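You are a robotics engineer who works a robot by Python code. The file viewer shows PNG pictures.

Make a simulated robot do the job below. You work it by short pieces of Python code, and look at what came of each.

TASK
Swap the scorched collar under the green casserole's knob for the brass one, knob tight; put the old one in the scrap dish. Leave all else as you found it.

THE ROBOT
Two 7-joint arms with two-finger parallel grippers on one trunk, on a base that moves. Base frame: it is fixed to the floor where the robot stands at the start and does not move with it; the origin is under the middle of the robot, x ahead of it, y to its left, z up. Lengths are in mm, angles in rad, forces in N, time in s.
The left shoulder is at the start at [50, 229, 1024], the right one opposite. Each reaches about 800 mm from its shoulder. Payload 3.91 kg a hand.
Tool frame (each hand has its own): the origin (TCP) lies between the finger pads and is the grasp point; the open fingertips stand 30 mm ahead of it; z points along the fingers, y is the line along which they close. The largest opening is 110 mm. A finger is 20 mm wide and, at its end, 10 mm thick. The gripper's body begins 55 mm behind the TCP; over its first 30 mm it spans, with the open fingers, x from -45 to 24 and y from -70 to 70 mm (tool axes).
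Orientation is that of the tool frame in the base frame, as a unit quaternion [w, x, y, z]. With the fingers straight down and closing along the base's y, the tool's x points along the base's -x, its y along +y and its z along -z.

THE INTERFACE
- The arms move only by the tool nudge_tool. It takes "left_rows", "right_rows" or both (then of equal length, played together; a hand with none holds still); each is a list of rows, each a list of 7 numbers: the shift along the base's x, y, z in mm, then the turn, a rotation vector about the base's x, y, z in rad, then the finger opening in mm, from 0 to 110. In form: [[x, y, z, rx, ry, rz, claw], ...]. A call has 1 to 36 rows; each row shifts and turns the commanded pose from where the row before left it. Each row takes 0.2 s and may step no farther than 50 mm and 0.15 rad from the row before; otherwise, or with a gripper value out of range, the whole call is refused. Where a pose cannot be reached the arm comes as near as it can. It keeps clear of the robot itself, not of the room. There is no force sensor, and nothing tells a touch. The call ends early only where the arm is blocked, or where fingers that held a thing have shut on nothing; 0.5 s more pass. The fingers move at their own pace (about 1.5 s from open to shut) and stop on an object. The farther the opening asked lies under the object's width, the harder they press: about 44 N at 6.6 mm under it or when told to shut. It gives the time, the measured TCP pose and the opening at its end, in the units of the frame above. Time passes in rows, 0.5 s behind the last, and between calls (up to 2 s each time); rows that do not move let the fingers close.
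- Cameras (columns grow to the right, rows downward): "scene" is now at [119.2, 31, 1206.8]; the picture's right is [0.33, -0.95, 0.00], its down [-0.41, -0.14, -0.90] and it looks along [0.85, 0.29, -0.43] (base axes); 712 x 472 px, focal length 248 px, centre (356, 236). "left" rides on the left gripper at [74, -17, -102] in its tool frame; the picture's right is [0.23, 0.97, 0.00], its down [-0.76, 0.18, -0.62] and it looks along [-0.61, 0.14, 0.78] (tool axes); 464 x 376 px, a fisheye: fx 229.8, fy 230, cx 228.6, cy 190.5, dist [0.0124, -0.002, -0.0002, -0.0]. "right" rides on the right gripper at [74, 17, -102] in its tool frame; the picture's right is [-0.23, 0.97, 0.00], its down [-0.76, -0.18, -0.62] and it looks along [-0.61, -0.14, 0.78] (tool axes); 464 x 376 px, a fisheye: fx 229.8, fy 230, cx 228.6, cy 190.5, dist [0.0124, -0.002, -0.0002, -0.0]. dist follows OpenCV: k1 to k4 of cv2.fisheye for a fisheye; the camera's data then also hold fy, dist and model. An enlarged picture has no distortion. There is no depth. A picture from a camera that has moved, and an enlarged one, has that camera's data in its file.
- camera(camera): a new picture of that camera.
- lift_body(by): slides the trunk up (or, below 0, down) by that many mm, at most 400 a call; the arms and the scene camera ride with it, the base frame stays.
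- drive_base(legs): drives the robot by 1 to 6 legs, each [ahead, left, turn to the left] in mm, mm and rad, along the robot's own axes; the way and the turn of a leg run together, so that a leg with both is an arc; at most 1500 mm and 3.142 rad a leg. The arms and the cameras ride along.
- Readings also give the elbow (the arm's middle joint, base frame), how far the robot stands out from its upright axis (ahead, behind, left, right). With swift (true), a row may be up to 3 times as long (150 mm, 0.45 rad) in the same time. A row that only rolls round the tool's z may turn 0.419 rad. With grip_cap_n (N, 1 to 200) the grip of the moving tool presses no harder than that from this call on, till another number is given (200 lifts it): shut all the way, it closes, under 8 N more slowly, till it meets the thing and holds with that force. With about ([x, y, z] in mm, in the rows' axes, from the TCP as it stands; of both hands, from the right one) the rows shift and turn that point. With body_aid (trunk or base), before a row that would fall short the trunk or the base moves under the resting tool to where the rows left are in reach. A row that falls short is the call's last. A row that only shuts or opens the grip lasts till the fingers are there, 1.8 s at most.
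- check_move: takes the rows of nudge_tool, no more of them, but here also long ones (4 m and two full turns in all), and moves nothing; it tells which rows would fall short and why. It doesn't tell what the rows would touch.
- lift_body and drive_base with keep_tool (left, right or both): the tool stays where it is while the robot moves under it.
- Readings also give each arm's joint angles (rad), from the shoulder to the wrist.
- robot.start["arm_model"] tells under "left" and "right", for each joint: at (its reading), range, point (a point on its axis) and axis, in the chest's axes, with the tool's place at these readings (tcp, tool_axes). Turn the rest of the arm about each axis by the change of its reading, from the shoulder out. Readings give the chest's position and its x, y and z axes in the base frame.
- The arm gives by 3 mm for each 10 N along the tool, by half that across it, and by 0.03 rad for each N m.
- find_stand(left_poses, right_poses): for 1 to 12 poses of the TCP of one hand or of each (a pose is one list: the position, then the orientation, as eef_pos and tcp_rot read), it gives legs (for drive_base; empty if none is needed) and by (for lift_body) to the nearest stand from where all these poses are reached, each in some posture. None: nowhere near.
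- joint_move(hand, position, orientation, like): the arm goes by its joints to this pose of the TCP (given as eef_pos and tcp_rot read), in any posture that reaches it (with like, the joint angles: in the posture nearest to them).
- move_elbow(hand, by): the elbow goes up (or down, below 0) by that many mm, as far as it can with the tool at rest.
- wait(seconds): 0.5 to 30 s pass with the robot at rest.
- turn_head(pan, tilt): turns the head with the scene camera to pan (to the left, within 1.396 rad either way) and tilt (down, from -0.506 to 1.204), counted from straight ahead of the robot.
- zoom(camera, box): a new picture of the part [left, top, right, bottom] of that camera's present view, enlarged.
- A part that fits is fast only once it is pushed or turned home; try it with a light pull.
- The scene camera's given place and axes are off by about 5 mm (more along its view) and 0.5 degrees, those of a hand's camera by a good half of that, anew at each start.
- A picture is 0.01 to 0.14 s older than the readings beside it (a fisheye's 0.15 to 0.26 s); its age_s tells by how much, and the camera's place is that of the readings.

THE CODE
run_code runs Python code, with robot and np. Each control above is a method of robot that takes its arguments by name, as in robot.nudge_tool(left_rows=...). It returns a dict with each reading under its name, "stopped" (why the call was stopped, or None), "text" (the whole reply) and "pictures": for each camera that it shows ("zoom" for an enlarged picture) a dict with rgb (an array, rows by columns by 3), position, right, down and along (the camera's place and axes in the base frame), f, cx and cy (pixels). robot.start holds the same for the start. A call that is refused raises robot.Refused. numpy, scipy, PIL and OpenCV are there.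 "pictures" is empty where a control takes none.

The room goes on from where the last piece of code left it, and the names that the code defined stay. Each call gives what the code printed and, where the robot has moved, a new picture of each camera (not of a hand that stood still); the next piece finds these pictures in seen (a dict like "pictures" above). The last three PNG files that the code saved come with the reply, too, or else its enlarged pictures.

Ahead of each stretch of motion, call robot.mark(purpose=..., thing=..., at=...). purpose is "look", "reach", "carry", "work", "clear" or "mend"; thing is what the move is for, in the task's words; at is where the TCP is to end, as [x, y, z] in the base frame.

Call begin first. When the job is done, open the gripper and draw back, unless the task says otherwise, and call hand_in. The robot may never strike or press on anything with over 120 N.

Request:
begin()

```text
The code runs in /workdir/runs/start0.
time: 0.0
left_eef_pos: [356.0, 353.4, 1102.3]
left_tcp_rot: [-0.001, -0.001, 1.0, 0.0]
left_width: 110.0
left_joint angles: [-0.098, 2.243, 0.506, 1.728, 2.306, -1.765, 0.445]
left_elbow: [86.9, 466.4, 1222.6]
right_eef_pos: [416.5, -13.2, 1161.0]
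right_tcp_rot: [0.001, 0.0, 1.0, 0.0]
right_width: 110.0
right_joint angles: [2.225, 0.134, -1.44, 1.127, -1.031, 2.011, -1.979]
right_elbow: [293.4, -250.5, 1213.8]
trunk travel left (down, up): [-244.0, 259.0]
robot x, y, heading: [1.4, 2.1, -0.0]
stands out: [461.0, 295.0, 539.0, 317.0]
chest position: [0.5, -0.3, 1024.1]
chest axes: [[1.0, 0.0, 0.0], [0.0, 1.0, 0.0], [0.0, 0.0, 1.0]]
head pan, tilt: [0.332, 0.449]
at 0 s; pictures: scene, right, left
```

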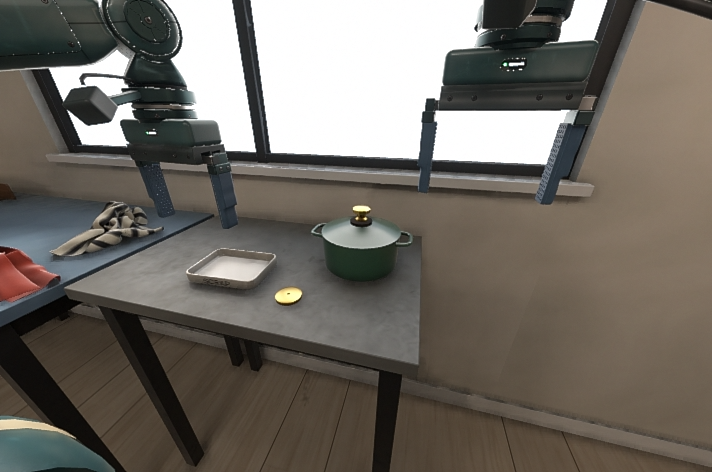

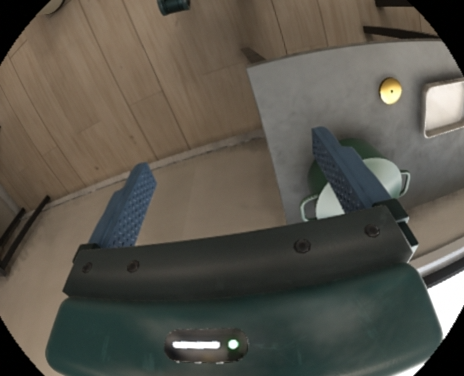

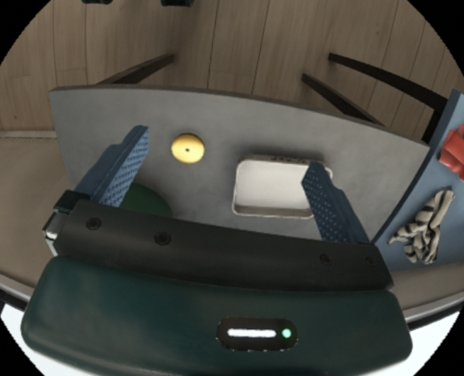

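```python
print(robot.start.keys())
print(robot.start['arm_model'])
for k,p in robot.start['pictures'].items():
    print(k,{a:b for a,b in p.items() if a!='rgb'})
z1=robot.zoom(camera='scene',box=[302,190,422,290])
z2=robot.zoom(camera='scene',box=[340,198,385,235])
z3=robot.zoom(camera='scene',box=[180,235,320,320])
print(z1['text'])
```

```text
dict_keys(['stopped', 'text', 'time', 'left_eef_pos', 'left_tcp_rot', 'left_width', 'left_joint angles', 'left_elbow', 'right_eef_pos', 'right_tcp_rot', 'right_width', 'right_joint angles', 'right_elbow', 'trunk travel left (down, up)', 'robot x, y, heading', 'stands out', 'chest position', 'chest axes', 'head pan, tilt', 'pictures', 'arm_model'])
{'left': {'at': [-0.09704, 2.2431, 0.50615, 1.72788, 2.30541, -1.76383, 0.44436], 'range': [[-1.15192, 2.96706], [-0.40143, 2.56563], [-2.56563, 2.56563], [0.03491, 2.51327], [-2.86234, 2.86234], [-2.00713, 2.00713], [-3.00197, 3.00197]], 'point': [[50.0, 164.6, 0.0], [50.0, 229.0, 0.0], [55.6, 301.8, 57.6], [86.8, 465.5, 198.0], [176.0, 439.6, 229.6], [356.9, 353.8, 268.8], [356.9, 353.8, 213.8]], 'axis': [[0.0, -1.0, 0.0], [0.9953, 0.0, -0.0968], [-0.0603, -0.7824, -0.6198], [0.4162, 0.5447, -0.7281], [-0.8866, 0.4206, -0.1922], [-0.4286, -0.9035, -0.0003], [-0.0005, -0.0001, 1.0]], 'slides': [False, False, False, False, False, False, False], 'tcp': [356.9, 353.9, 78.8], 'tool_axes': [[-1.0, -0.0014, -0.0005], [-0.0014, 1.0, 0.0001], [0.0005, 0.0001, -1.0]]}, 'right': {'at': [2.2246, 0.13387, -1.4392, 1.12783, -1.03062, 2.00992, -1.97973], 'range': [[-1.15192, 2.96706], [-0.40143, 2.56563], [-2.56563, 2.56563], [0.03491, 2.51327], [-2.86234, 2.86234], [-2.00713, 2.00713], [-3.00197, 3.00197]], 'point': [[50.0, -164.6, 0.0], [50.0, -229.0, 0.0], [123.2, -241.4, 56.1], [294.4, -250.7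, 190.6], [342.9, -181.8, 240.7], [416.3, -12.4, 327.4], [416.3, -12.4, 272.4]], 'axis': [[0.0, -1.0, 0.0], [0.6082, 0.0, -0.7938], [0.7867, -0.1335, 0.6028], [-0.6169, -0.1301, 0.7762], [0.3599, 0.8305, 0.4252], [-0.9176, 0.3976, 0.0], [0.0, 0.0, -1.0]], 'slides': [False, False, False, False, False, False, False], 'tcp': [416.3, -12.4, 137.4], 'tool_axes': [[-1.0, 0.0001, 0.0], [0.0001, 1.0, 0.0], [0.0, 0.0, -1.0]]}}
scene {'position': array([ 119.2,   31. , 1206.8]), 'right': array([ 0.326 , -0.9454,  0.    ]), 'down': array([-0.4105, -0.1415, -0.9008]), 'along': array([ 0.8516,  0.2937, -0.4342]), 'f': 248.2, 'cx': 356.0, 'cy': 236.0, 'age_s': 0.037}
right {'position': array([ 342.9,    4.5, 1263.2]), 'right': array([ 2.271e-01,  9.739e-01, -3.000e-04]), 'down': array([ 0.7626, -0.1775,  0.6221]), 'along': array([ 0.6058, -0.1415, -0.7829]), 'f': 229.8, 'cx': 228.6, 'cy': 190.5, 'fy': 230.0, 'dist': array([ 0.0124, -0.002 , -0.0002, -0.    ]), 'model': 'fisheye', 'age_s': 0.258}
left {'position': array([ 284.2,  337.7, 1204.1]), 'right': array([-2.290e-01,  9.734e-01, -9.000e-04]), 'down': array([0.7618, 0.1798, 0.6225]), 'along': array([ 0.6061,  0.1418, -0.7827]), 'f': 229.8, 'cx': 228.6, 'cy': 190.5, 'fy': 230.0, 'dist': array([ 0.0124, -0.002 , -0.0002, -0.    ]), 'model': 'fisheye', 'age_s': 0.238}
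4.72 times; it has an f, cx and cy of its own
at 0 s; pictures: 002_zoom.png, 003_zoom.png, 004_zoom.png
```

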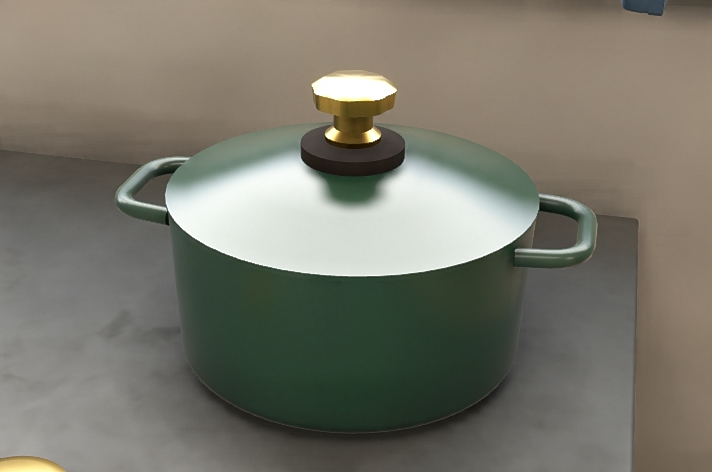

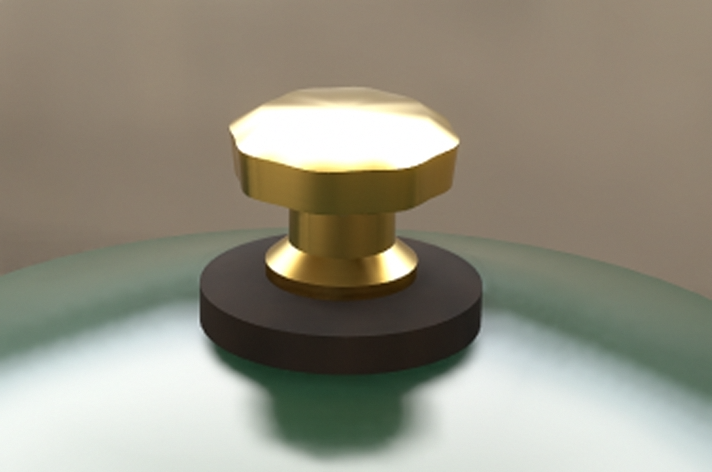

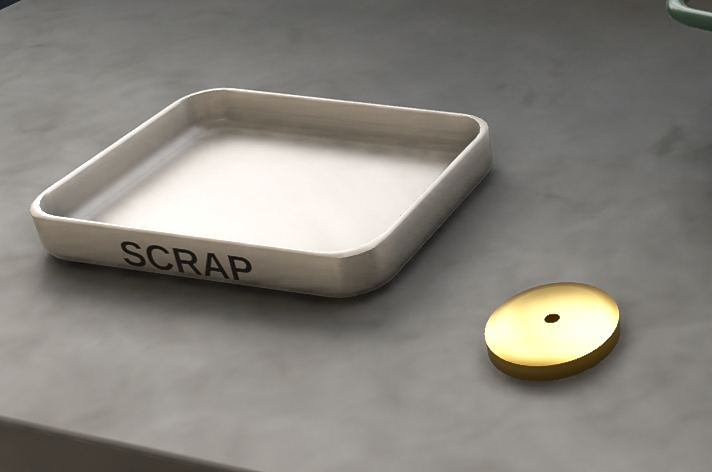

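```python
import cv2
from PIL import Image
from scipy.spatial.transform import Rotation as Rot
def ray(p,u,v):
    if p.get('model')=='fisheye':
        K=np.array([[p['f'],0,p['cx']],[0,p['fy'],p['cy']],[0,0,1.]])
        xy=cv2.fisheye.undistortPoints(np.array([[[u,v]]],float),K,np.array(p['dist'],float))[0,0]
    else:
        xy=np.array([(u-p['cx'])/p['f'],(v-p['cy'])/p.get('fy',p['f'])])
    d=xy[0]*np.array(p['right'])+xy[1]*np.array(p['down'])+np.array(p['along'])
    return np.array(p['position'],float),d/np.linalg.norm(d)
def proj(p,X):
    X=np.atleast_2d(np.array(X,float))-np.array(p['position'])
    c=np.stack([X@p['right'],X@p['down'],X@p['along']],1)
    if p.get('model')=='fisheye':
        r=np.hypot(c[:,0],c[:,1]); th=np.arctan2(r,c[:,2]); k=p['dist']
        td=th*(1+k[0]*th**2+k[1]*th**4+k[2]*th**6+k[3]*th**8)
        return np.stack([p['cx']+p['f']*td*c[:,0]/r,p['cy']+p['fy']*td*c[:,1]/r],1)
    return np.stack([p['cx']+p['f']*c[:,0]/c[:,2],p['cy']+p.get('fy',p['f'])*c[:,1]/c[:,2]],1)
def tri(rays):
    A=np.zeros((3,3));b=np.zeros(3)
    for o,d in rays:
        M=np.eye(3)-np.outer(d,d);A+=M;b+=M@o
    X=np.linalg.solve(A,b)
    return X,[round(float(np.linalg.norm(np.cross(X-o,d))),2) for o,d in rays]
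def onz(p,u,v,z):
    o,d=ray(p,u,v);return o+d*(z-o[2])/d[2]
def Z(cam,box):
    return robot.zoom(camera=cam,box=[int(b) for b in box])['pictures']['zoom']
def meta(p): return {a:b for a,b in p.items() if a!='rgb'}
np.set_printoptions(precision=3,suppress=True)
S0=robot.start['pictures']
zs_pot=z1['pictures']['zoom'];zs_knob=z2['pictures']['zoom'];zs_dish=z3['pictures']['zoom']
zl_br=Z('left',[158,124,218,174]); zr_br=Z('right',[360,66,420,116]); zr_pot=Z('right',[290,130,420,235])
for p in (zs_pot,zs_knob,zs_dish,zl_br,zr_br,zr_pot): print(meta(p),p['rgb'].shape)
```

```text
{'position': array([ 119.2,   31. , 1206.8]), 'right': array([ 0.326, -0.945,  0.   ]), 'down': array([-0.41 , -0.141, -0.901]), 'along': array([ 0.852,  0.294, -0.434]), 'f': 1171.6, 'cx': 327.7, 'cy': 217.1, 'age_s': 0.037} (472, 712, 3)
{'position': array([ 119.2,   31. , 1206.8]), 'right': array([ 0.326, -0.945,  0.   ]), 'down': array([-0.41 , -0.141, -0.901]), 'along': array([ 0.852,  0.294, -0.434]), 'f': 3166.6, 'cx': 273.1, 'cy': 484.8, 'age_s': 0.037} (472, 712, 3)
{'position': array([ 119.2,   31. , 1206.8]), 'right': array([ 0.326, -0.945,  0.   ]), 'down': array([-0.41 , -0.141, -0.901]), 'along': array([ 0.852,  0.294, -0.434]), 'f': 1262.4, 'cx': 895.1, 'cy': 24.9, 'age_s': 0.037} (472, 712, 3)
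{'position': array([ 284.2,  337.7, 1204.1]), 'right': array([-0.229,  0.973, -0.001]), 'down': array([0.762, 0.18 , 0.623]), 'along': array([ 0.606,  0.142, -0.783]), 'f': 1658.4, 'cx': 540.7, 'cy': 546.2, 'age_s': 0.238} (464, 464, 3)
{'position': array([ 342.9,    4.5, 1263.2]), 'right': array([ 0.227,  0.974, -0.   ]), 'down': array([ 0.763, -0.177,  0.622]), 'along': array([ 0.606, -0.141, -0.783]), 'f': 782.3, 'cx': -521.9, 'cy': 700.0, 'age_s': 0.258} (464, 464, 3)
{'position': array([ 342.9,    4.5, 1263.2]), 'right': array([ 0.227,  0.974, -0.   ]), 'down': array([ 0.763, -0.177,  0.622]), 'along': array([ 0.606, -0.141, -0.783]), 'f': 546.6, 'cx': -149.8, 'cy': 258.5, 'age_s': 0.258} (464, 464, 3)
at 0 s; pictures: 005_zoom.png, 006_zoom.png, 007_zoom.png
```

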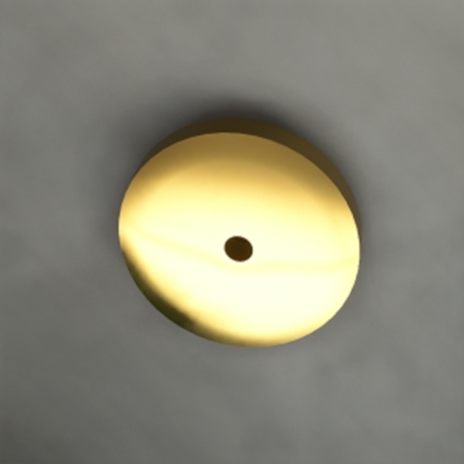

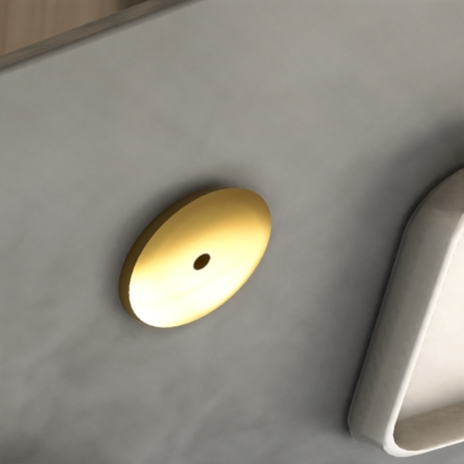

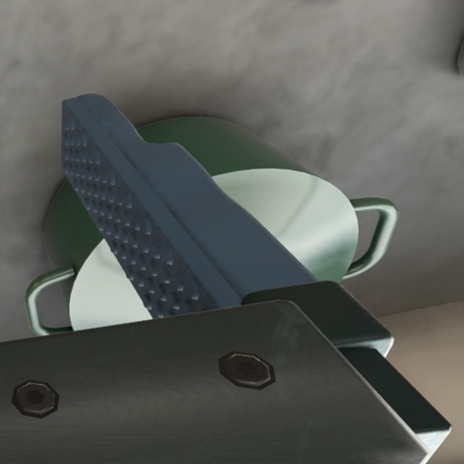

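```python
B,e=tri([ray(zs_dish,552,318),ray(zl_br,238.5,248.5),ray(zr_br,201.5,261.5)]);print(B,e)
print(tri([ray(zl_br,238.5,248.5),ray(zr_br,201.5,261.5)]))
print(tri([ray(zs_dish,552,318),ray(zl_br,238.5,248.5)]))
# table corner front right
print('corner',tri([ray(S0['scene'],418.5,365),ray(S0['left'],50,90),ray(S0['right'],247,68)]))
print('corner l',tri([ray(S0['scene'],65,288),ray(S0['left'],430,147)]))
for u,v in [(119,230),(359,250),(225,132),(255,346)]:
    print(onz(zl_br,u,v,B[2]-2))
zs_br=Z('scene',[266,280,312,312])
zl_dish=Z('left',[222,140,342,230])
zl_pot=Z('left',[100,165,190,235])
```

```text
[481.706 311.682 858.063] [0.44, 0.32, 0.2]
(array([481.739, 311.48 , 858.483]), [0.02, 0.02])
(array([481.534, 311.615, 858.129]), [0.37, 0.37])
corner (array([408.189,  23.39 , 842.937]), [1.22, 0.9, 1.05])
corner l (array([333.237, 800.279, 858.273]), [0.95, 0.95])
[484.674 283.631 856.063]
[477.002 338.883 856.063]
[454.666 304.897 856.063]
[508.836 318.386 856.063]
at 0 s; pictures: 008_zoom.png, 009_zoom.png, 010_zoom.png
```

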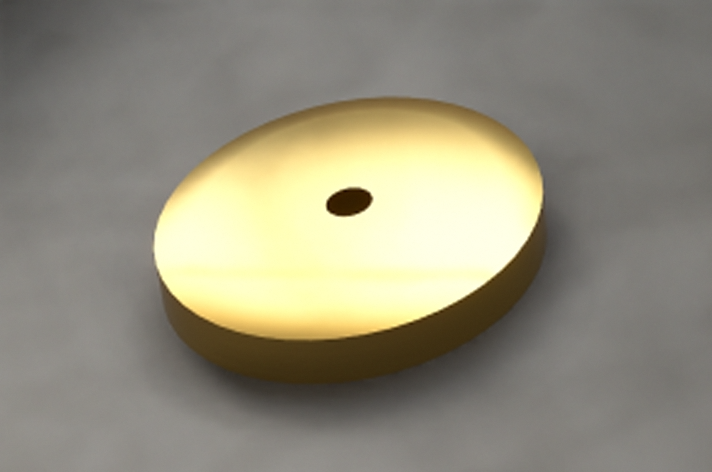

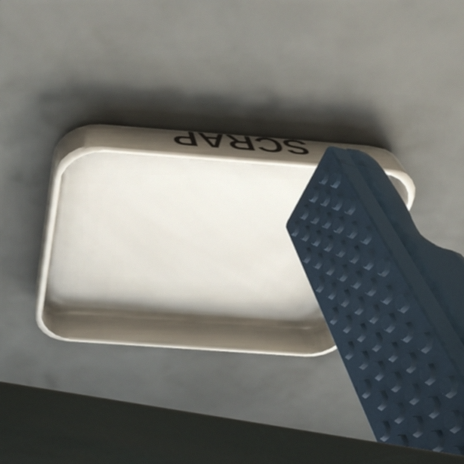

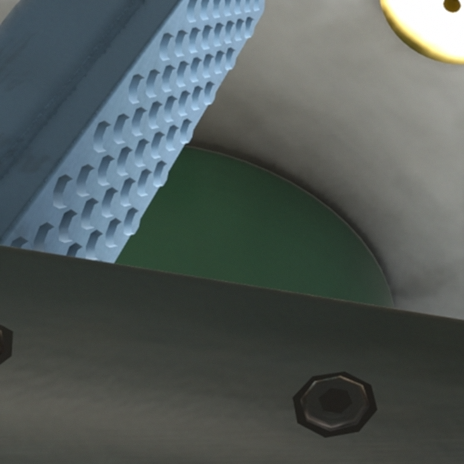

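```python
from scipy.optimize import least_squares
def circ_res(p,pts,c,r):
    th=np.linspace(0,2*np.pi,1440)
    P=proj(p,np.stack([c[0]+r*np.cos(th),c[1]+r*np.sin(th),0*th+c[2]],1))
    out=[]
    for q in pts:
        d=np.linalg.norm(P-q,axis=1);i=min(d.argmin(),len(P)-2)
        t=P[i+1]-P[i];t/=np.linalg.norm(t);w=q-P[i]
        out.append(t[0]*w[1]-t[1]*w[0])
    return np.array(out)*np.linalg.norm(np.array(c)-p['position'])/p['f']
def fitc(obs,x0,fixz=None):
    def f(x):
        z=x[2] if fixz is None else fixz
        return np.concatenate([circ_res(p,np.array(pts,float),[x[0],x[1],z],x[3]) for p,pts in obs]+[[1e-4*(x[2]-x0[2])]])
    s=least_squares(f,x0,diff_step=1e-4);return s.x,np.round(s.fun,2)
br_top=[(zs_br,[(154,250),(200,322),(300,340),(400,321),(500,260),(543,185),(480,112),(390,97),(280,122),(200,175)]),(zl_br,[(119,230),(359,250),(225,132),(255,346),(160,305),(320,170)])]
print(fitc(br_top,[481,311,855,27]))
lid=[(zs_pot,[(165,197),(200,243),(270,269),(350,276),(430,268),(500,244),(540,198),(500,153),(210,150)]),(zr_pot,[(70,310),(80,270),(100,242),(215,177),(270,168),(320,178),(350,203),(358,232),(346,270)])]
print(fitc(lid,[620,200,950,100]))
base=[(zs_pot,[(200,381),(250,415),(300,429),(350,433),(420,424),(480,398),(510,365)]),(zl_pot,[(190,146),(250,160),(300,186),(350,229),(380,270),(392,300)])]
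print(fitc(base,[620,200,845,100]))
print(tri([ray(zs_pot,516,258),ray(zr_pot,75,272)]))
```

```text
(array([481.335, 311.622, 855.802,  27.666]), array([ 0.56,  1.09,  0.2 , -0.41, -0.99,  0.21,  0.06,  0.05, -0.42,
       -0.95,  0.6 , -0.07, -0.3 ,  0.7 , -0.31, -0.61,  0.  ]))
(array([679.648, 210.712, 941.645, 102.315]), array([-0.72,  0.02,  0.74,  0.03, -0.75, -1.35,  0.46, -0.74, -2.14,
        0.5 ,  0.6 ,  0.46, -1.45,  0.21,  0.13,  0.45,  0.9 ,  0.  ,
       -0.  ]))
(array([675.488, 208.804, 848.705,  93.387]), array([ 1.77,  1.36,  1.  ,  0.55, -0.28, -0.59,  0.32, -1.13,  0.05,
       -0.74, -1.85, -0.84,  0.86,  0.  ]))
(array([658.901, 115.288, 924.828]), [1.39, 1.39])
at 0 s; pictures: none, as the robot has not moved
```

```python
C=np.array([679.6,210.7])
def onaxis(p,u,v,C):
    o,d=ray(p,u,v);t=((C-o[:2])@d[:2])/(d[:2]@d[:2]);X=o+t*d
    return X,np.linalg.norm(X[:2]-C)
for n,(u,v) in dict(collar_top_l=(200,288),collar_top_r=(483,288),collar_bot_l=(200,322),collar_bot_r=(481,324),knob_top_l=(230,130),knob_top_r=(460,140),knob_bot_l=(234,168),knob_bot_r=(456,177),neck_l=(289,230),neck_r=(395,230),neckb=(289,238),foot_l=(265,262),foot_r=(418,262),foot_bl=(266,272)).items():
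    print(n,*onaxis(zs_knob,u,v,C))
for z in (968,970,972,974):
    print(fitc([(zs_knob,[(200,288),(220,312),(280,332),(340,337),(400,332),(460,314),(483,288),(455,254),(225,254)])],[679,210,z,27],fixz=z))
print(fitc([(zs_br,[(170,331),(220,371),(300,383),(400,363),(480,319),(530,268)])],[481,311,846,27],fixz=846))
print(fitc([(zs_br,[(170,331),(220,371),(300,383),(400,363),(480,319),(530,268)])],[481,311,846,27],fixz=848))
# dish
for a,b in [((358,253),(66,155)),((484,120),(45,333)),((205,90),(325,353))]:
    print(tri([ray(zs_dish,*a),ray(zl_dish,*b)]))
print(onz(zs_dish,33,211,872))
for uv in [(418.5,365),(422,236),(65,288),(215,216)]: print(onz(S0['scene'],*uv,847))
zk2=Z('scene',[348,200,376,228])
```

```text
collar_top_l [670.005 236.427 967.234] 27.45760171624665
collar_top_r [687.112 182.55  967.801] 29.135293029131326
collar_bot_l [669.976 236.495 959.869] 27.531884806895572
collar_bot_r [687.075 182.723 960.007] 28.95804843549941
knob_top_l [ 672.382  230.694 1000.387] 21.25688530781521
knob_top_r [685.935 187.802 998.739] 23.75816918974699
knob_bot_l [672.658 230.007 992.503] 20.517241689228985
knob_bot_r [685.801 188.376 991.047] 23.16918346236122
neck_l [676.497 219.857 979.347] 9.668504343448284
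neck_r [682.862 199.808 979.548] 11.369659253381036
neckb [676.498 219.854 977.648] 9.664904821228827
foot_l [674.854 224.34  972.561] 14.442150574860328
foot_r [684.085 195.277 972.859] 16.06203562958344
foot_bl [674.923 224.155 970.414] 14.244885692729234
(array([680.312, 210.11 , 968.   ,  28.29 ]), array([ 0.04,  0.17,  0.01, -0.12, -0.24, -0.01,  0.13, -0.07, -0.16,
        0.  ]))
(array([675.613, 208.61 , 970.   ,  28.053]), array([ 0.04,  0.17,  0.01, -0.12, -0.24, -0.01,  0.13, -0.07, -0.16,
        0.  ]))
(array([670.913, 207.11 , 972.   ,  27.816]), array([ 0.04,  0.17,  0.01, -0.12, -0.24, -0.01,  0.13, -0.07, -0.16,
        0.  ]))
(array([666.214, 205.61 , 974.   ,  27.579]), array([ 0.04,  0.17,  0.01, -0.12, -0.23, -0.01,  0.13, -0.07, -0.16,
        0.  ]))
(array([482.992, 314.793, 846.   ,  27.94 ]), array([-0.3 ,  0.43,  0.26, -0.24, -0.51,  0.35,  0.  ]))
(array([480.975, 313.219, 846.   ,  27.785]), array([-0.3 ,  0.43,  0.25, -0.24, -0.51,  0.34,  0.  ]))
(array([475.306, 403.69 , 874.922]), [0.82, 0.82])
(array([592.818, 422.667, 874.029]), [0.02, 0.02])
(array([567.565, 582.06 , 877.139]), [0.77, 0.77])
[454.865 573.334 872.   ]
[406.414  23.86  847.   ]
[896.713  66.056 847.   ]
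[340.64  823.741 847.   ]
[815.173 868.951 847.   ]
at 0 s; pictures: 011_zoom.png
```

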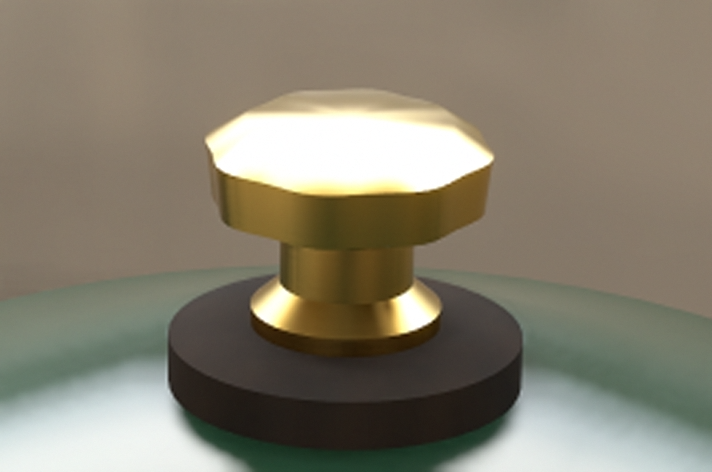

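```python
print('leg FR foot (right cam)',onz(S0['right'],245,50,0), 'left cam',onz(S0['left'],172,57,0))
print('leg FL foot (left cam)',onz(S0['left'],304,78,0), onz(S0['scene'],196,463,0))
print('blue leg',onz(S0['left'],331,57,0))
for z in (0,100,200,300): print('base bit',z,onz(S0['right'],175,13,z),onz(S0['left'],178,6,z),onz(S0['left'],97,3,z))
down=[0,0,1,0]
print(robot.find_stand(left_poses=[[680,210,990]+down,[680,210,1040]+down,[481,311,879]+down,[520,495,890]+down],right_poses=[[680,210,1010]+down,[680,210,1060]+down])['text'])
zh1=Z('scene',[305,214,341,246]); zh2=Z('scene',[386,222,422,254]); zb=Z('right',[130,0,290,90])
```

```text
leg FR foot (right cam) [438.661  68.566   0.   ] left cam [447.191  82.284   0.   ]
leg FL foot (left cam) [391.928 768.385   0.   ] [374.371 773.205   0.   ]
blue leg [229.048 871.955   0.   ]
base bit 0 [ 149.    -227.758    0.   ] [179.574  64.261   0.   ] [ 177.676 -381.138    0.   ]
base bit 100 [ 164.35  -209.371  100.   ] [188.263  86.97  100.   ] [ 186.523 -321.439  100.   ]
base bit 200 [ 179.7   -190.985  200.   ] [196.952 109.679 200.   ] [ 195.37 -261.74  200.  ]
base bit 300 [ 195.05  -172.599  300.   ] [205.642 132.388 300.   ] [ 204.216 -202.041  300.   ]
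legs: [[150.0, 300.0, 0.0]]
by: 200.0
at 0 s; pictures: scene, 013_zoom.png, 014_zoom.png, 015_zoom.png
```

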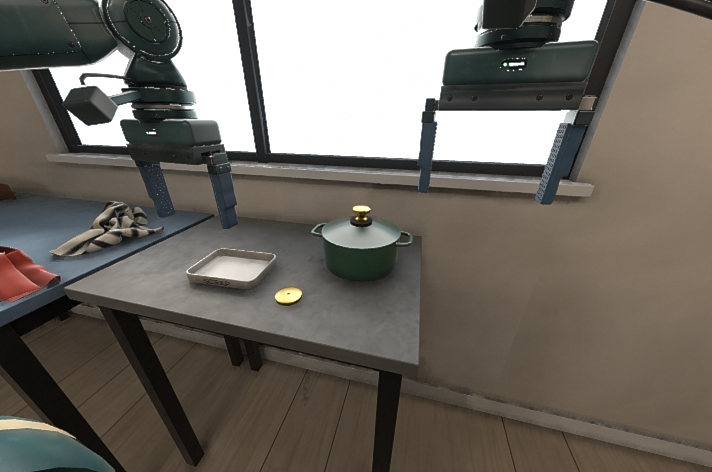

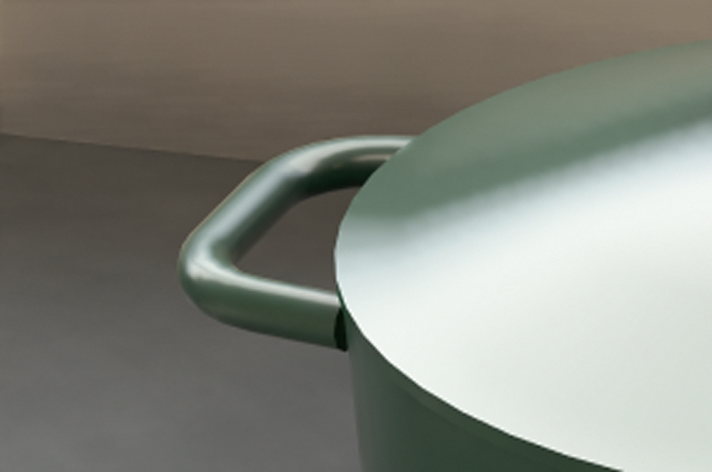

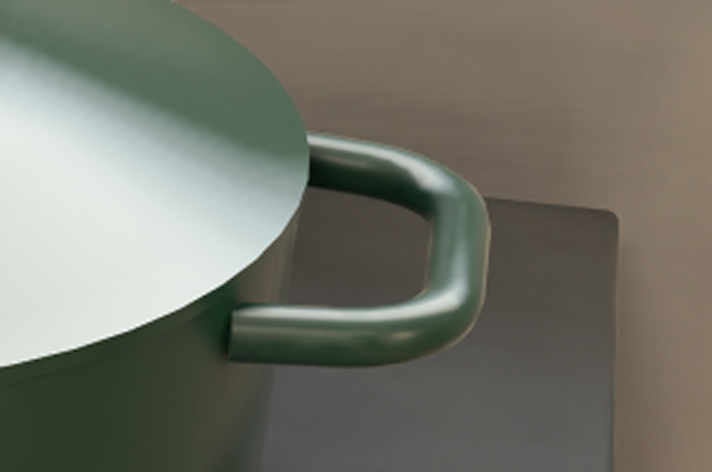

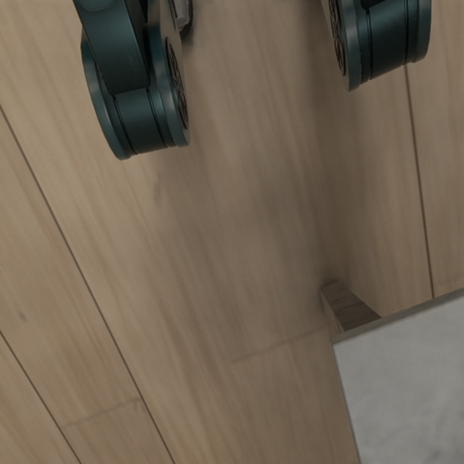

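```python
print(tri([ray(zh2,232,333),ray(zr_pot,74,271)]), tri([ray(zh1,338,320),ray(zr_pot,350,205)]))
print(tri([ray(zh2,455,305),ray(zr_pot,32,291)]), tri([ray(zh1,205,268),ray(zr_pot,389,208)]))
print(tri([ray(zh2,455,200),ray(zr_pot,40,330)]), tri([ray(zh1,295,178),ray(zr_pot,374,257)]))
for z in (925,):
  for uv in [(338,320),(260,305),(205,268),(250,218),(295,178),(350,163),(400,162)]: print('L',onz(zh1,*uv,z))
  for uv in [(232,333),(390,335),(455,305),(460,250),(455,200),(390,170),(315,160)]: print('R',onz(zh2,*uv,z))
AM=robot.start['arm_model']
def fk(hand,q,chest=np.zeros(3),Rc=np.eye(3)):
    m=AM[hand];R=np.eye(3);t=np.zeros(3);pts=[]
    for i in range(7):
        p=np.array(m['point'][i]);a=np.array(m['axis'][i]);a=a/np.linalg.norm(a)
        pts.append(R@p+t)
        Ri=Rot.from_rotvec(a*(q[i]-m['at'][i])).as_matrix()
        t=R@(p-Ri@p)+t;R=R@Ri
    T=R@np.array(m['tcp'])+t;A=R@np.array(m['tool_axes']).T
    return Rc@T+chest,Rc@A,(Rc@np.array(pts).T).T+chest
def ik(hand,P,Rm,q0,chest,Rc=np.eye(3),w=2.0):
    rg=np.array(AM[hand]['range']);q0=np.clip(np.array(q0),rg[:,0]+1e-3,rg[:,1]-1e-3)
    def f(q):
        T,A,_=fk(hand,q,chest,Rc)
        return np.concatenate([T-P,300*Rot.from_matrix(A@Rm.T).as_rotvec(),w*(q-q0)])
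    s=least_squares(f,q0,bounds=(rg[:,0],rg[:,1]))
    return s.x,np.linalg.norm(s.fun[:6])
RD=np.diag([-1.,1,-1])
def Rz(a): return Rot.from_rotvec([0,0,a]).as_matrix()
def Rx(a): return Rot.from_rotvec([a,0,0]).as_matrix()
def Ry(a): return Rot.from_rotvec([0,a,0]).as_matrix()
for ch in ([170,230,1150],[170,260,1200],[190,230,1150]):
  ch=np.array(ch,float);print(ch)
  for hand,P,Rm in [('right',[680,210,1015],RD),('right',[620,20,1060],RD),('left',[680,210,991],RD),('left',[680,210,991],Rz(-.5)@RD),('left',[481,311,879],RD),('left',[520,495,885],RD),('left',[670,350,935],Rx(-0.9)@Rz(-np.pi/2)@RD),('left',[670,350,935],Rx(-0.9)@Rz(np.pi/2)@RD),('left',[670,350,935],Rx(-0.9)@RD)]:
    q,e=ik(hand,np.array(P,float),Rm,AM[hand]['at'],ch)
    print(hand,P,q,round(e,1),'elbow',fk(hand,q,ch)[2][3].round())
```

```text
(array([657.297, 115.074, 925.497]), [0.61, 0.61]) (array([630.365, 301.146, 933.687]), [1.89, 1.89])
(array([664.419,  80.13 , 932.987]), [0.44, 0.44]) (array([640.024, 330.822, 933.89 ]), [0.52, 0.52])
(array([719.796,  87.23 , 925.867]), [0.65, 0.65]) (array([691.469, 339.807, 929.405]), [1.15, 1.15])
L [644.393 307.025 925.   ]
L [645.453 322.995 925.   ]
L [656.348 339.799 925.   ]
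L [679.183 342.419 925.   ]
L [699.033 342.986 925.   ]
L [709.158 336.174 925.   ]
L [712.788 327.163 925.   ]
R [657.831 114.584 925.   ]
R [665.637  89.769 925.   ]
R [680.06   81.111 925.   ]
R [701.306  83.163 925.   ]
R [721.22   86.746 925.   ]
R [730.063  99.605 925.   ]
R [729.914 113.17  925.   ]
[ 170.  230. 1150.]
right [680, 210, 1015] [ 1.775  0.213 -1.701  1.309 -1.355  1.54  -2.062] 0.0 elbow [ 521.  -45. 1210.]
right [620, 20, 1060] [ 1.88   0.828 -1.654  1.79  -1.335  1.667 -2.177] 0.0 elbow [ 434. -214. 1217.]
left [680, 210, 991] [-1.152  2.566  1.202  1.827  1.865 -1.137  1.158] 136.0 elbow [ 470.  612. 1253.]
left [680, 210, 991] [-1.152  2.566  1.202  1.827  1.865 -1.137  0.658] 136.0 elbow [ 470.  612. 1253.]
left [481, 311, 879] [-1.152  2.566  0.894  2.305  1.547 -0.948  1.617] 46.0 elbow [ 470.  615. 1248.]
left [520, 495, 885] [-0.904  2.263  0.465  2.204  1.609 -0.892  1.079] 0.1 elbow [ 392.  692. 1263.]
left [670, 350, 935] [-1.152  2.403  0.755  1.7    2.862 -0.639 -1.522] 37.5 elbow [ 444.  658. 1234.]
left [670, 350, 935] [-1.152  2.403  0.754  1.699  2.862 -0.639  1.619] 37.6 elbow [ 444.  658. 1234.]
left [670, 350, 935] [-1.152  2.403  0.755  1.699  2.862 -0.639  0.049] 37.5 elbow [ 444.  658. 1234.]
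[ 170.  260. 1200.]
right [680, 210, 1015] [ 1.701  0.302 -1.748  1.393 -1.423  1.458 -2.071] 0.0 elbow [ 520.  -42. 1236.]
right [620, 20, 1060] [ 1.815  0.918 -1.725  1.832 -1.417  1.573 -2.239] 0.0 elbow [ 419. -203. 1246.]
left [680, 210, 991] [-1.152  2.566  1.112  1.886  1.827 -0.998  1.195] 169.0 elbow [ 470.  643. 1302.]
left [680, 210, 991] [-1.152  2.566  1.112  1.886  1.827 -0.998  0.695] 169.0 elbow [ 470.  643. 1302.]
left [481, 311, 879] [-1.152  2.566  0.79   2.307  1.465 -0.812  1.63 ] 93.5 elbow [ 470.  646. 1296.]
left [520, 495, 885] [-1.143  2.366  0.565  2.151  1.45  -0.829  1.265] 0.1 elbow [ 435.  698. 1279.]
left [670, 350, 935] [-1.152  2.506  0.69   1.76   2.862 -0.474 -1.486] 69.0 elbow [ 461.  663. 1290.]
left [670, 350, 935] [-1.152  2.506  0.69   1.76   2.862 -0.474  1.655] 69.2 elbow [ 461.  663. 1290.]
left [670, 350, 935] [-1.152  2.506  0.69   1.76   2.862 -0.474  0.085] 69.1 elbow [ 461.  663. 1290.]
[ 190.  230. 1150.]
right [680, 210, 1015] [ 1.783  0.247 -1.695  1.412 -1.356  1.534 -1.994] 0.0 elbow [ 539.  -55. 1212.]
right [620, 20, 1060] [ 1.889  0.867 -1.647  1.874 -1.325  1.668 -2.13 ] 0.0 elbow [ 446. -222. 1216.]
left [680, 210, 991] [-1.152  2.566  1.213  1.864  1.861 -1.148  1.198] 128.4 elbow [ 490.  612. 1254.]
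left [680, 210, 991] [-1.152  2.566  1.213  1.865  1.861 -1.148  0.698] 128.4 elbow [ 490.  612. 1254.]
left [481, 311, 879] [-1.152  2.566  0.895  2.361  1.513 -0.951  1.683] 45.9 elbow [ 490.  615. 1248.]
left [520, 495, 885] [-0.892  2.209  0.46   2.276  1.543 -0.924  1.132] 0.1 elbow [ 400.  703. 1256.]
left [670, 350, 935] [-1.152  2.372  0.747  1.756  2.862 -0.614 -1.538] 28.8 elbow [ 458.  665. 1231.]
left [670, 350, 935] [-1.152  2.372  0.746  1.755  2.862 -0.614  1.603] 28.9 elbow [ 458.  665. 1231.]
left [670, 350, 935] [-1.152  2.372  0.747  1.755  2.862 -0.614  0.033] 28.9 elbow [ 458.  665. 1231.]
at 0 s; pictures: none, as the robot has not moved
```

```python
ch=np.array([175,235,1194.])
hd=np.radians(6)
def Rhandle(a,hd): # fingers close across the handle's width, camera outboard
    return Rz(hd)@Rx(-a)@Rz(-np.pi/2)@RD
print(Rhandle(.55,hd))
qn=[1.6,0.6,-1.6,1.5,1.7,-1.3,0]
for P,Rm in [([650,420,1080],Rhandle(.55,hd)),([667,334,946],Rhandle(.55,hd)),([667,348,944],Rz(hd)@Rx(-.6)@RD),([680,210,991],RD),([680,210,991],Rz(-1)@RD),([481,311,879],RD),([520,495,885],RD)]:
    q,e=ik('left',np.array(P,float),Rm,qn,ch);print(P,q,round(e,1),fk('left',q,ch)[2][3].round())
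q1,_=ik('left',np.array([650,420,1080.]),Rhandle(.55,hd),qn,ch);q0=np.array(AM['left']['at'])
for s in np.linspace(0,1,9):
    T,A,p=fk('left',q0+(q1-q0)*s,ch);print(T.round(),A[:,2],p[3].round())
print('sill',onz(S0['scene'],590,186,1000),onz(S0['scene'],48,156,1000))
```

```text
[[-0.089  0.995  0.055]
 [ 0.848  0.105 -0.52 ]
 [-0.523 -0.    -0.853]]
[650, 420, 1080] [ 1.552  0.983 -1.395  1.754  1.944 -1.306 -0.713] 0.0 [ 413.  711. 1194.]
[667, 334, 946] [ 1.352  0.743 -1.541  1.661  1.724 -1.009 -0.651] 0.0 [ 461.  659. 1142.]
[667, 348, 944] [ 1.399  0.792 -1.627  1.662  1.832 -0.925  0.825] 0.0 [ 453.  671. 1153.]
[680, 210, 991] [ 1.642  0.088 -1.725  1.23   1.689 -1.455  1.13 ] 0.0 [ 535.  471. 1213.]
[680, 210, 991] [ 1.625  0.09  -1.699  1.231  1.664 -1.473  0.133] 0.0 [ 535.  472. 1208.]
[481, 311, 879] [ 1.262  0.55  -1.718  2.158  1.179 -1.467  1.648] 0.1 [ 486.  609. 1108.]
[520, 495, 885] [ 1.372  1.148 -1.782  2.172  1.273 -1.299  1.075] 0.0 [ 366.  739. 1161.]
[ 532.  589. 1273.] [ 0.001  0.    -1.   ] [ 262.  700. 1392.]
[ 524.  643. 1251.] [ 0.085 -0.129 -0.988] [ 227.  731. 1352.]
[ 524.  674. 1214.] [ 0.153 -0.261 -0.953] [ 210.  754. 1304.]
[ 537.  678. 1171.] [ 0.193 -0.386 -0.902] [ 213.  769. 1254.]
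[ 561.  655. 1131.] [ 0.2   -0.492 -0.847] [ 236.  774. 1209.]
[ 592.  609. 1102.] [ 0.175 -0.569 -0.804] [ 273.  770. 1178.]
[ 620.  548. 1087.] [ 0.128 -0.604 -0.787] [ 320.  758. 1164.]
[ 640.  481. 1081.] [ 0.08  -0.589 -0.804] [ 369.  738. 1169.]
[ 650.  420. 1080.] [ 0.055 -0.52  -0.853] [ 413.  711. 1194.]
sill [1135.18  -434.673 1000.   ] [ 952.084 2205.313 1000.   ]
at 0 s; pictures: none, as the robot has not moved
```

```python
robot.mark(purpose='reach',thing="green casserole's knob",at=[591,222,1331])
r=robot.lift_body(by=170);print(r['stopped'])
r=robot.drive_base(legs=[[174,233,0]]);print(r['stopped'])
r=robot.turn_head(pan=0.05,tilt=0.8);print(r['text'])
last=r
```

```text
None
stopped in leg 1: the robot was blocked (the scanner: something stands in the base's way); the commanded pose is now the measured one
time: 10.8
left_eef_pos: [522.9, 579.2, 1272.3]
left_tcp_rot: [-0.001, -0.002, 1.0, 0.0]
left_width: 110.0
left_joint angles: [-0.098, 2.243, 0.504, 1.728, 2.306, -1.763, 0.443]
left_elbow: [250.6, 689.9, 1392.6]
right_eef_pos: [582.4, 212.7, 1331.5]
right_tcp_rot: [0.001, -0.001, 1.0, 0.0]
right_width: 110.0
right_joint angles: [2.224, 0.134, -1.438, 1.127, -1.031, 2.011, -1.979]
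right_elbow: [461.8, -24.9, 1384.2]
trunk travel left (down, up): [-414.0, 89.0]
robot x, y, heading: [166.7, 225.8, 0.002]
stands out: [461.0, 295.0, 539.0, 317.0]
chest position: [166.7, 223.4, 1194.6]
chest axes: [[1.0, 0.0021, 0.0], [-0.0021, 1.0, 0.0], [0.0, 0.0, 1.0]]
head pan, tilt: [0.051, 0.798]
at 11 s; pictures: scene, right, left
```

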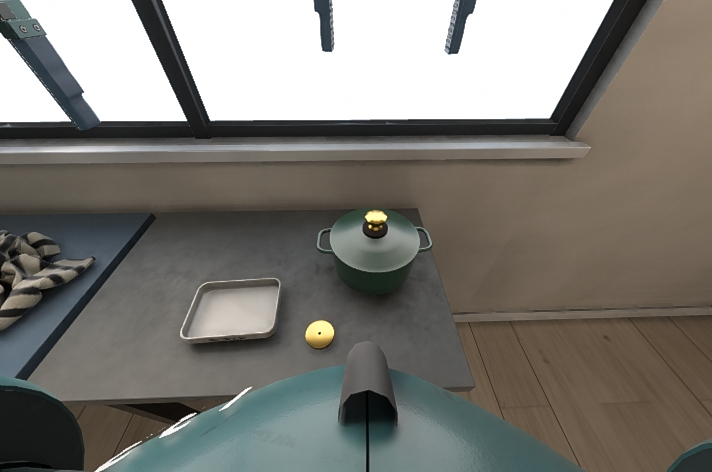

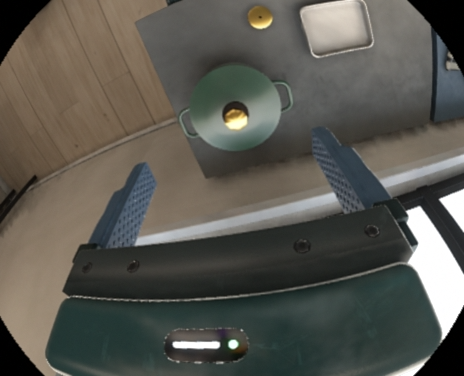

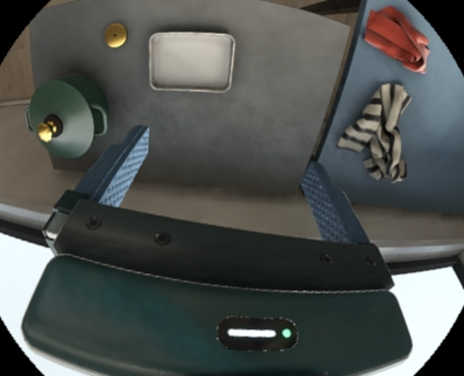

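```python
S1=seen
a_s=Z('scene',[306,200,444,298]); a_r=Z('right',[172,50,300,170]); a_l=Z('left',[20,66,116,166])
```

```text
at 11 s; pictures: 021_zoom.png, 022_zoom.png, 023_zoom.png
```

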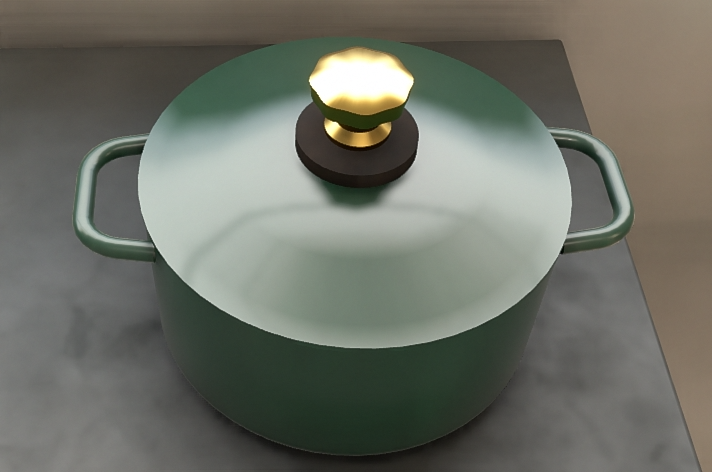

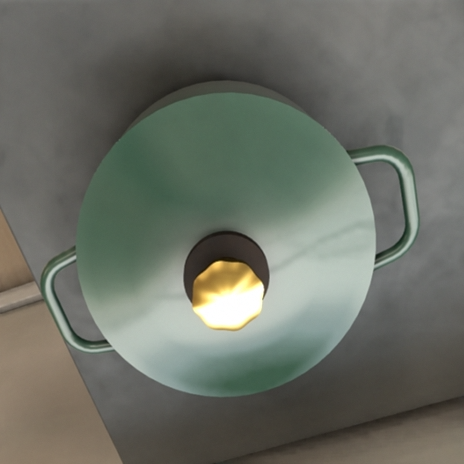

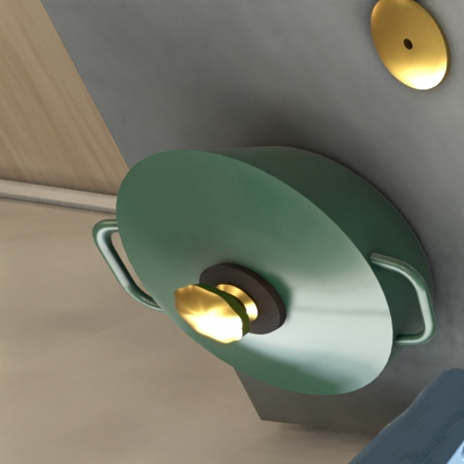

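```python
k_s=Z('scene',[352,204,398,244]); k_r=Z('right',[212,92,260,140]); k_l=Z('left',[28,106,72,150])
```

```text
at 11 s; pictures: 024_zoom.png, 025_zoom.png, 026_zoom.png
```

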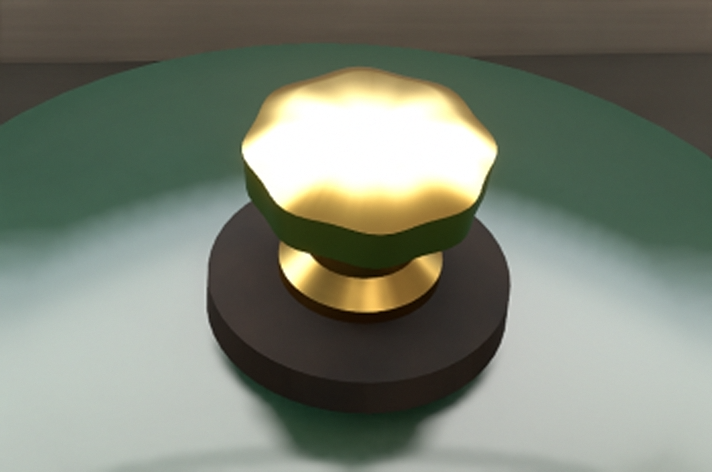

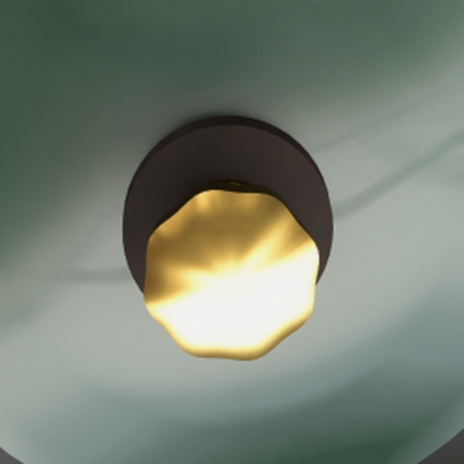

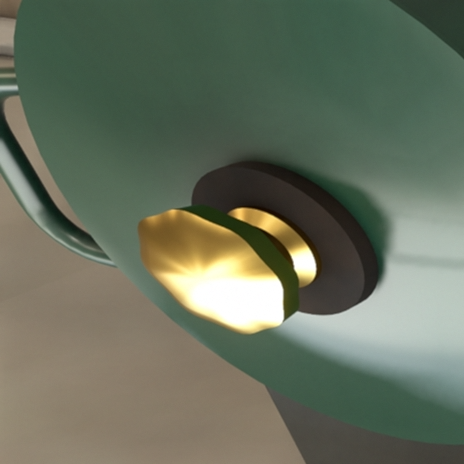

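```python
lid1=[(a_s,[(138,182),(160,256),(220,312),(370,348),(480,322),(550,268),(572,200),(545,125),(160,114)]),
 (a_r,[(76,245),(140,120),(225,92),(320,124),(376,240),(340,340),(226,397),(120,355)]),
 (a_l,[(116,205),(140,162),(190,149),(260,171),(370,267),(393,335),(375,380),(330,395),(240,368),(140,277)])]
print(fitc(lid1,[680,210,942,102]))
print(fitc(lid1[1:],[680,210,942,102]))
col1=[(k_s,[(208,275),(240,342),(300,375),(360,383),(430,371),(490,332),(510,282),(480,218),(245,206)]),
 (k_r,[(228,124),(170,143),(136,181),(122,230),(140,286),(333,228),(320,278),(300,152)]),
 (k_l,[(192,195),(225,166),(280,179),(340,227),(363,275),(355,303),(325,314)])]
print(fitc(col1,[680,210,968,28]))
print(fitc(col1[1:],[680,210,968,28]))
ls=[(380,234),(471,208),(498,149),(454,92),(362,67),(273,92),(242,149),(286,211)]
lr=[(207,190),(153,233),(145,304),(186,352),(252,360),(307,319),(319,255),(275,197)]
K=[]
for a,b in zip(ls,lr):
    X,e=tri([ray(k_s,*a),ray(k_r,*b)]);K.append(X);print(X,e)
K=np.array(K);print(K.mean(0))
Ks=np.array([onz(k_s,*a,1000) for a in ls]);d=Ks-Ks.mean(0);print(Ks.mean(0),np.degrees(np.arctan2(d[:,1],d[:,0]))%45,np.linalg.norm(d,axis=1))
Ks=np.array([onz(k_r,*a,1000) for a in lr]);d=Ks-Ks.mean(0);print(Ks.mean(0),np.degrees(np.arctan2(d[:,1],d[:,0]))%45,np.linalg.norm(d,axis=1))
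print('handle near corner',tri([ray(a_s,88,236),ray(a_r,399,158),ray(a_l,414,276)]))
print('handle far corner',tri([ray(a_s,96,155),ray(a_r,409,238),ray(a_l,428,333)]))
for uv in [(350,157),(375,153),(399,158),(408,185),(412,215),(409,238),(392,255),(376,261)]: print(onz(a_r,*uv,928))
print(onz(a_r,57,312,928),onz(a_r,410,198,928))
```

```text
(array([673.91 , 207.919, 944.418, 101.585]), array([-0.46,  1.13,  2.03,  0.97, -0.12,  0.28, -0.61, -1.61, -0.54,
        1.39,  2.87,  2.01,  1.06,  0.04, -0.88,  0.04,  0.84,  1.01,
       -1.65, -0.82, -3.75, -1.93, -0.71,  1.6 ,  1.26, -1.53, -0.46,
        0.  ]))
(array([674.046, 207.886, 944.799, 101.54 ]), array([ 1.4 ,  3.13,  2.34,  1.31,  0.04, -1.05, -0.22,  0.66,  0.59,
       -1.59, -0.4 , -3.2 , -1.41, -0.36,  1.57,  0.95, -1.99, -1.  ,
        0.  ]))
(array([673.493, 207.242, 971.544,  28.086]), array([ 0.52,  1.86,  1.95,  1.42,  0.71, -0.04, -0.74, -1.2 , -0.89,
        0.84,  0.7 ,  0.46,  0.58, -0.3 , -0.05, -0.22,  0.32, -0.01,
       -1.24, -1.93, -2.06, -0.96,  0.75,  1.32,  0.  ]))
(array([673.73 , 207.28 , 972.44 ,  28.116]), array([ 1.37,  1.19,  0.78,  0.64, -0.56, -0.23, -0.64,  0.61, -0.9 ,
       -0.62, -0.89, -0.99, -0.23,  0.6 ,  0.49,  0.  ]))
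[ 650.773  205.781 1001.077] [0.01, 0.01]
[ 658.152  190.113 1001.178] [0.16, 0.16]
[676.423 184.125 999.082] [0.34, 0.34]
[691.457 191.639 999.348] [0.34, 0.34]
[697.481 208.286 999.504] [0.46, 0.46]
[689.75  224.476 999.283] [0.48, 0.48]
[673.811 230.071 999.198] [0.1, 0.1]
[ 656.459  221.954 1000.454] [0.12, 0.12]
[674.288 207.056 999.89 ]
[ 674.124  207.268 1000.   ] [3.991 4.966 3.073 2.377 3.788 5.162 3.072 4.251] [22.241 22.795 22.718 22.466 22.785 23.047 22.938 22.664]
[ 674.223  206.846 1000.   ] [2.813 1.794 4.596 2.586 2.501 3.406 1.779 4.603] [23.123 22.877 23.037 22.974 23.068 22.943 23.131 23.121]
handle near corner (array([635.716, 329.022, 933.96 ]), [0.58, 0.65, 1.02])
handle far corner (array([687.951, 333.287, 933.539]), [0.18, 0.55, 0.63])
[628.938 299.6   928.   ]
[630.213 315.591 928.   ]
[636.679 330.554 928.   ]
[654.525 335.453 928.   ]
[674.386 337.176 928.   ]
[689.356 334.456 928.   ]
[698.466 322.231 928.   ]
[700.156 310.932 928.   ]
[684.811  77.817 928.   ] [663.051 336.363 928.   ]
at 11 s; pictures: none, as the robot has not moved
```

```python
def q2R(q): return Rot.from_quat([q[1],q[2],q[3],q[0]]).as_matrix()
def R2q(R):
    q=Rot.from_matrix(R).as_quat();return [float(q[3]),float(q[0]),float(q[1]),float(q[2])]
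C=np.array([674.0,207.3]);hd=np.radians(4.8);u=np.array([-np.sin(hd),np.cos(hd),0])
RH=Rhandle(.55,hd);PH=np.array([*C,948.3])+125.4*u
Ppre=PH-150*RH[:,2]
ch=np.array(last['chest position'])
q1,e=ik('left',Ppre,RH,qn,ch);print(q1,e)
robot.mark(purpose='reach',thing="green casserole's handle",at=PH.tolist())
r=robot.joint_move(hand='left',position=Ppre.tolist(),orientation=R2q(RH),like=q1.tolist());last=r
print(r['text']);print(Ppre,R2q(RH))
```

```text
[ 1.538  0.945 -1.39   1.677  1.947 -1.325 -0.775] 0.019140298134198225
time: 14.5
left_eef_pos: [657.7, 409.6, 1075.9]
left_tcp_rot: [0.198, 0.652, 0.708, -0.184]
left_width: 110.0
left_joint angles: [1.477, 0.929, -1.312, 1.67, 1.909, -1.358, -0.763]
left_elbow: [414.4, 691.4, 1184.1]
right_eef_pos: [582.5, 212.9, 1331.1]
right_tcp_rot: [0.001, -0.001, 1.0, 0.0]
right_width: 110.0
right_joint angles: [2.218, 0.14, -1.44, 1.143, -1.031, 2.002, -1.972]
right_elbow: [458.3, -28.6, 1388.6]
trunk travel left (down, up): [-414.0, 89.0]
robot x, y, heading: [166.7, 225.8, 0.002]
stands out: [562.0, 295.0, 534.0, 318.0]
chest position: [166.3, 223.5, 1197.4]
chest axes: [[1.0, 0.0021, 0.0], [-0.0021, 1.0, -0.0001], [0.0, 0.0001, 1.0]]
head pan, tilt: [0.051, 0.798]
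[ 656.946  410.388 1076.179] [0.19988490930968078, 0.6514424888916399, 0.7084383845447807, -0.1838035962665253]
at 15 s; pictures: scene, left
```

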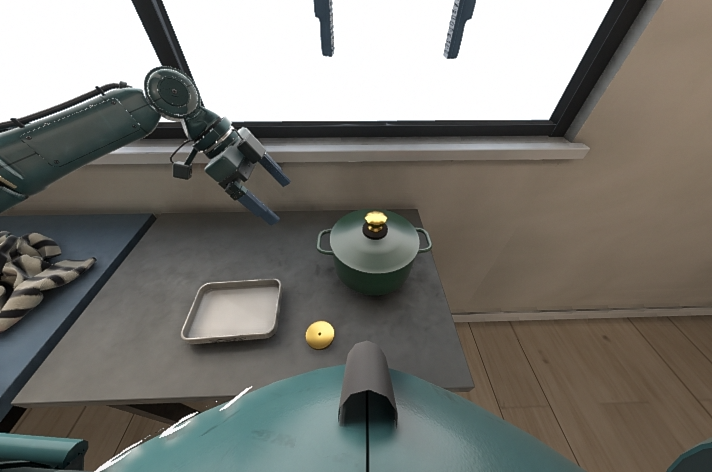

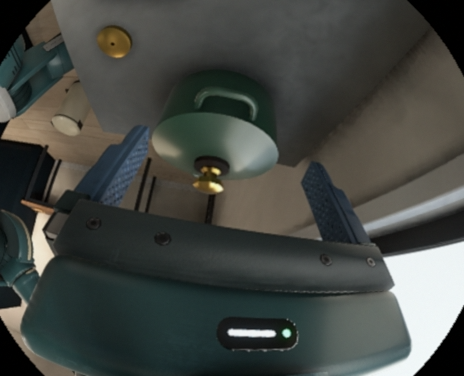

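```python
S2=seen
b_l=Z('left',[145,66,285,206]); bk_l=Z('left',[184,150,236,202])
CMD={'left':[Ppre.copy(),RH.copy()],'right':[np.array(last['right_eef_pos']),q2R(last['right_tcp_rot'])]}
GR={'left':110,'right':110}
def ease(n,ramp=3):
    w=np.array([min(1,(i+1)/(ramp+1),(n-i)/(ramp+1)) for i in range(n)]);return np.cumsum(w)/w.sum()
def torows(hand,poses):
    P,Rm=CMD[hand];rows=[]
    for p,R_,g in poses:
        rows.append([*map(float,np.array(p)-P),*map(float,Rot.from_matrix(R_@Rm.T).as_rotvec()),float(g)]);P=np.array(p);Rm=R_
    return rows
def show(r,hands=('left','right')):
    print('t',r['time'],'stopped',r['stopped'],'chest',r['chest position'])
    for h in hands:
        P=np.array(r[h+'_eef_pos']);Rm=q2R(r[h+'_tcp_rot'])
        print(h,P,'err',P-CMD[h][0],Rot.from_matrix(Rm@CMD[h][1].T).as_rotvec(),'w',r[h+'_width'],'q',r[h+'_joint angles'])
def go(left=None,right=None,check=False,**kw):
    global last
    a={}
    if left is not None:a['left_rows']=torows('left',left)
    if right is not None:a['right_rows']=torows('right',right)
    if check:
        print(robot.check_move(**a)['text']);return
    r=robot.nudge_tool(**a,**kw);last=r
    for h,ps in (('left',left),('right',right)):
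        if ps is not None: CMD[h]=[np.array(ps[-1][0],float),ps[-1][1]];GR[h]=ps[-1][2]
    if r['stopped']: print(r['text'])
    show(r);return r
def line(hand,P1,R1=None,n=8,g=None,yaw=None,ramp=2):
    P0,R0=CMD[hand];P1=np.array(P1,float);g=GR[hand] if g is None else g
    if yaw is not None:
        rv=np.zeros(3) if R1 is None else Rot.from_matrix(R1@(Rz(yaw)@R0).T).as_rotvec()
        return [(P0+(P1-P0)*s,Rot.from_rotvec(rv*s).as_matrix()@Rz(yaw*s)@R0,g) for s in ease(n,ramp)]
    R1=R0 if R1 is None else R1
    rv=Rot.from_matrix(R1@R0.T).as_rotvec()
    return [(P0+(P1-P0)*s,Rot.from_rotvec(rv*s).as_matrix()@R0,g) for s in ease(n,ramp)]
for psi in (-244,-289):
    y=np.radians(psi)
    go(left=line('left',PH,n=36),right=line('right',[*C,1075],Rz(y)@RD,n=36,yaw=y,g=70),check=True)
    print(ik('right',np.array([*C,1015]),RD,last['right_joint angles'],ch))
```

```text
every row is in reach
(array([ 1.708,  0.208, -1.741,  1.331, -1.406,  1.466, -2.039]), np.float64(0.01595791773391906))
every row is in reach
(array([ 1.708,  0.208, -1.741,  1.331, -1.406,  1.466, -2.039]), np.float64(0.01595791773391906))
at 15 s; pictures: scene, 029_zoom.png, 030_zoom.png
```

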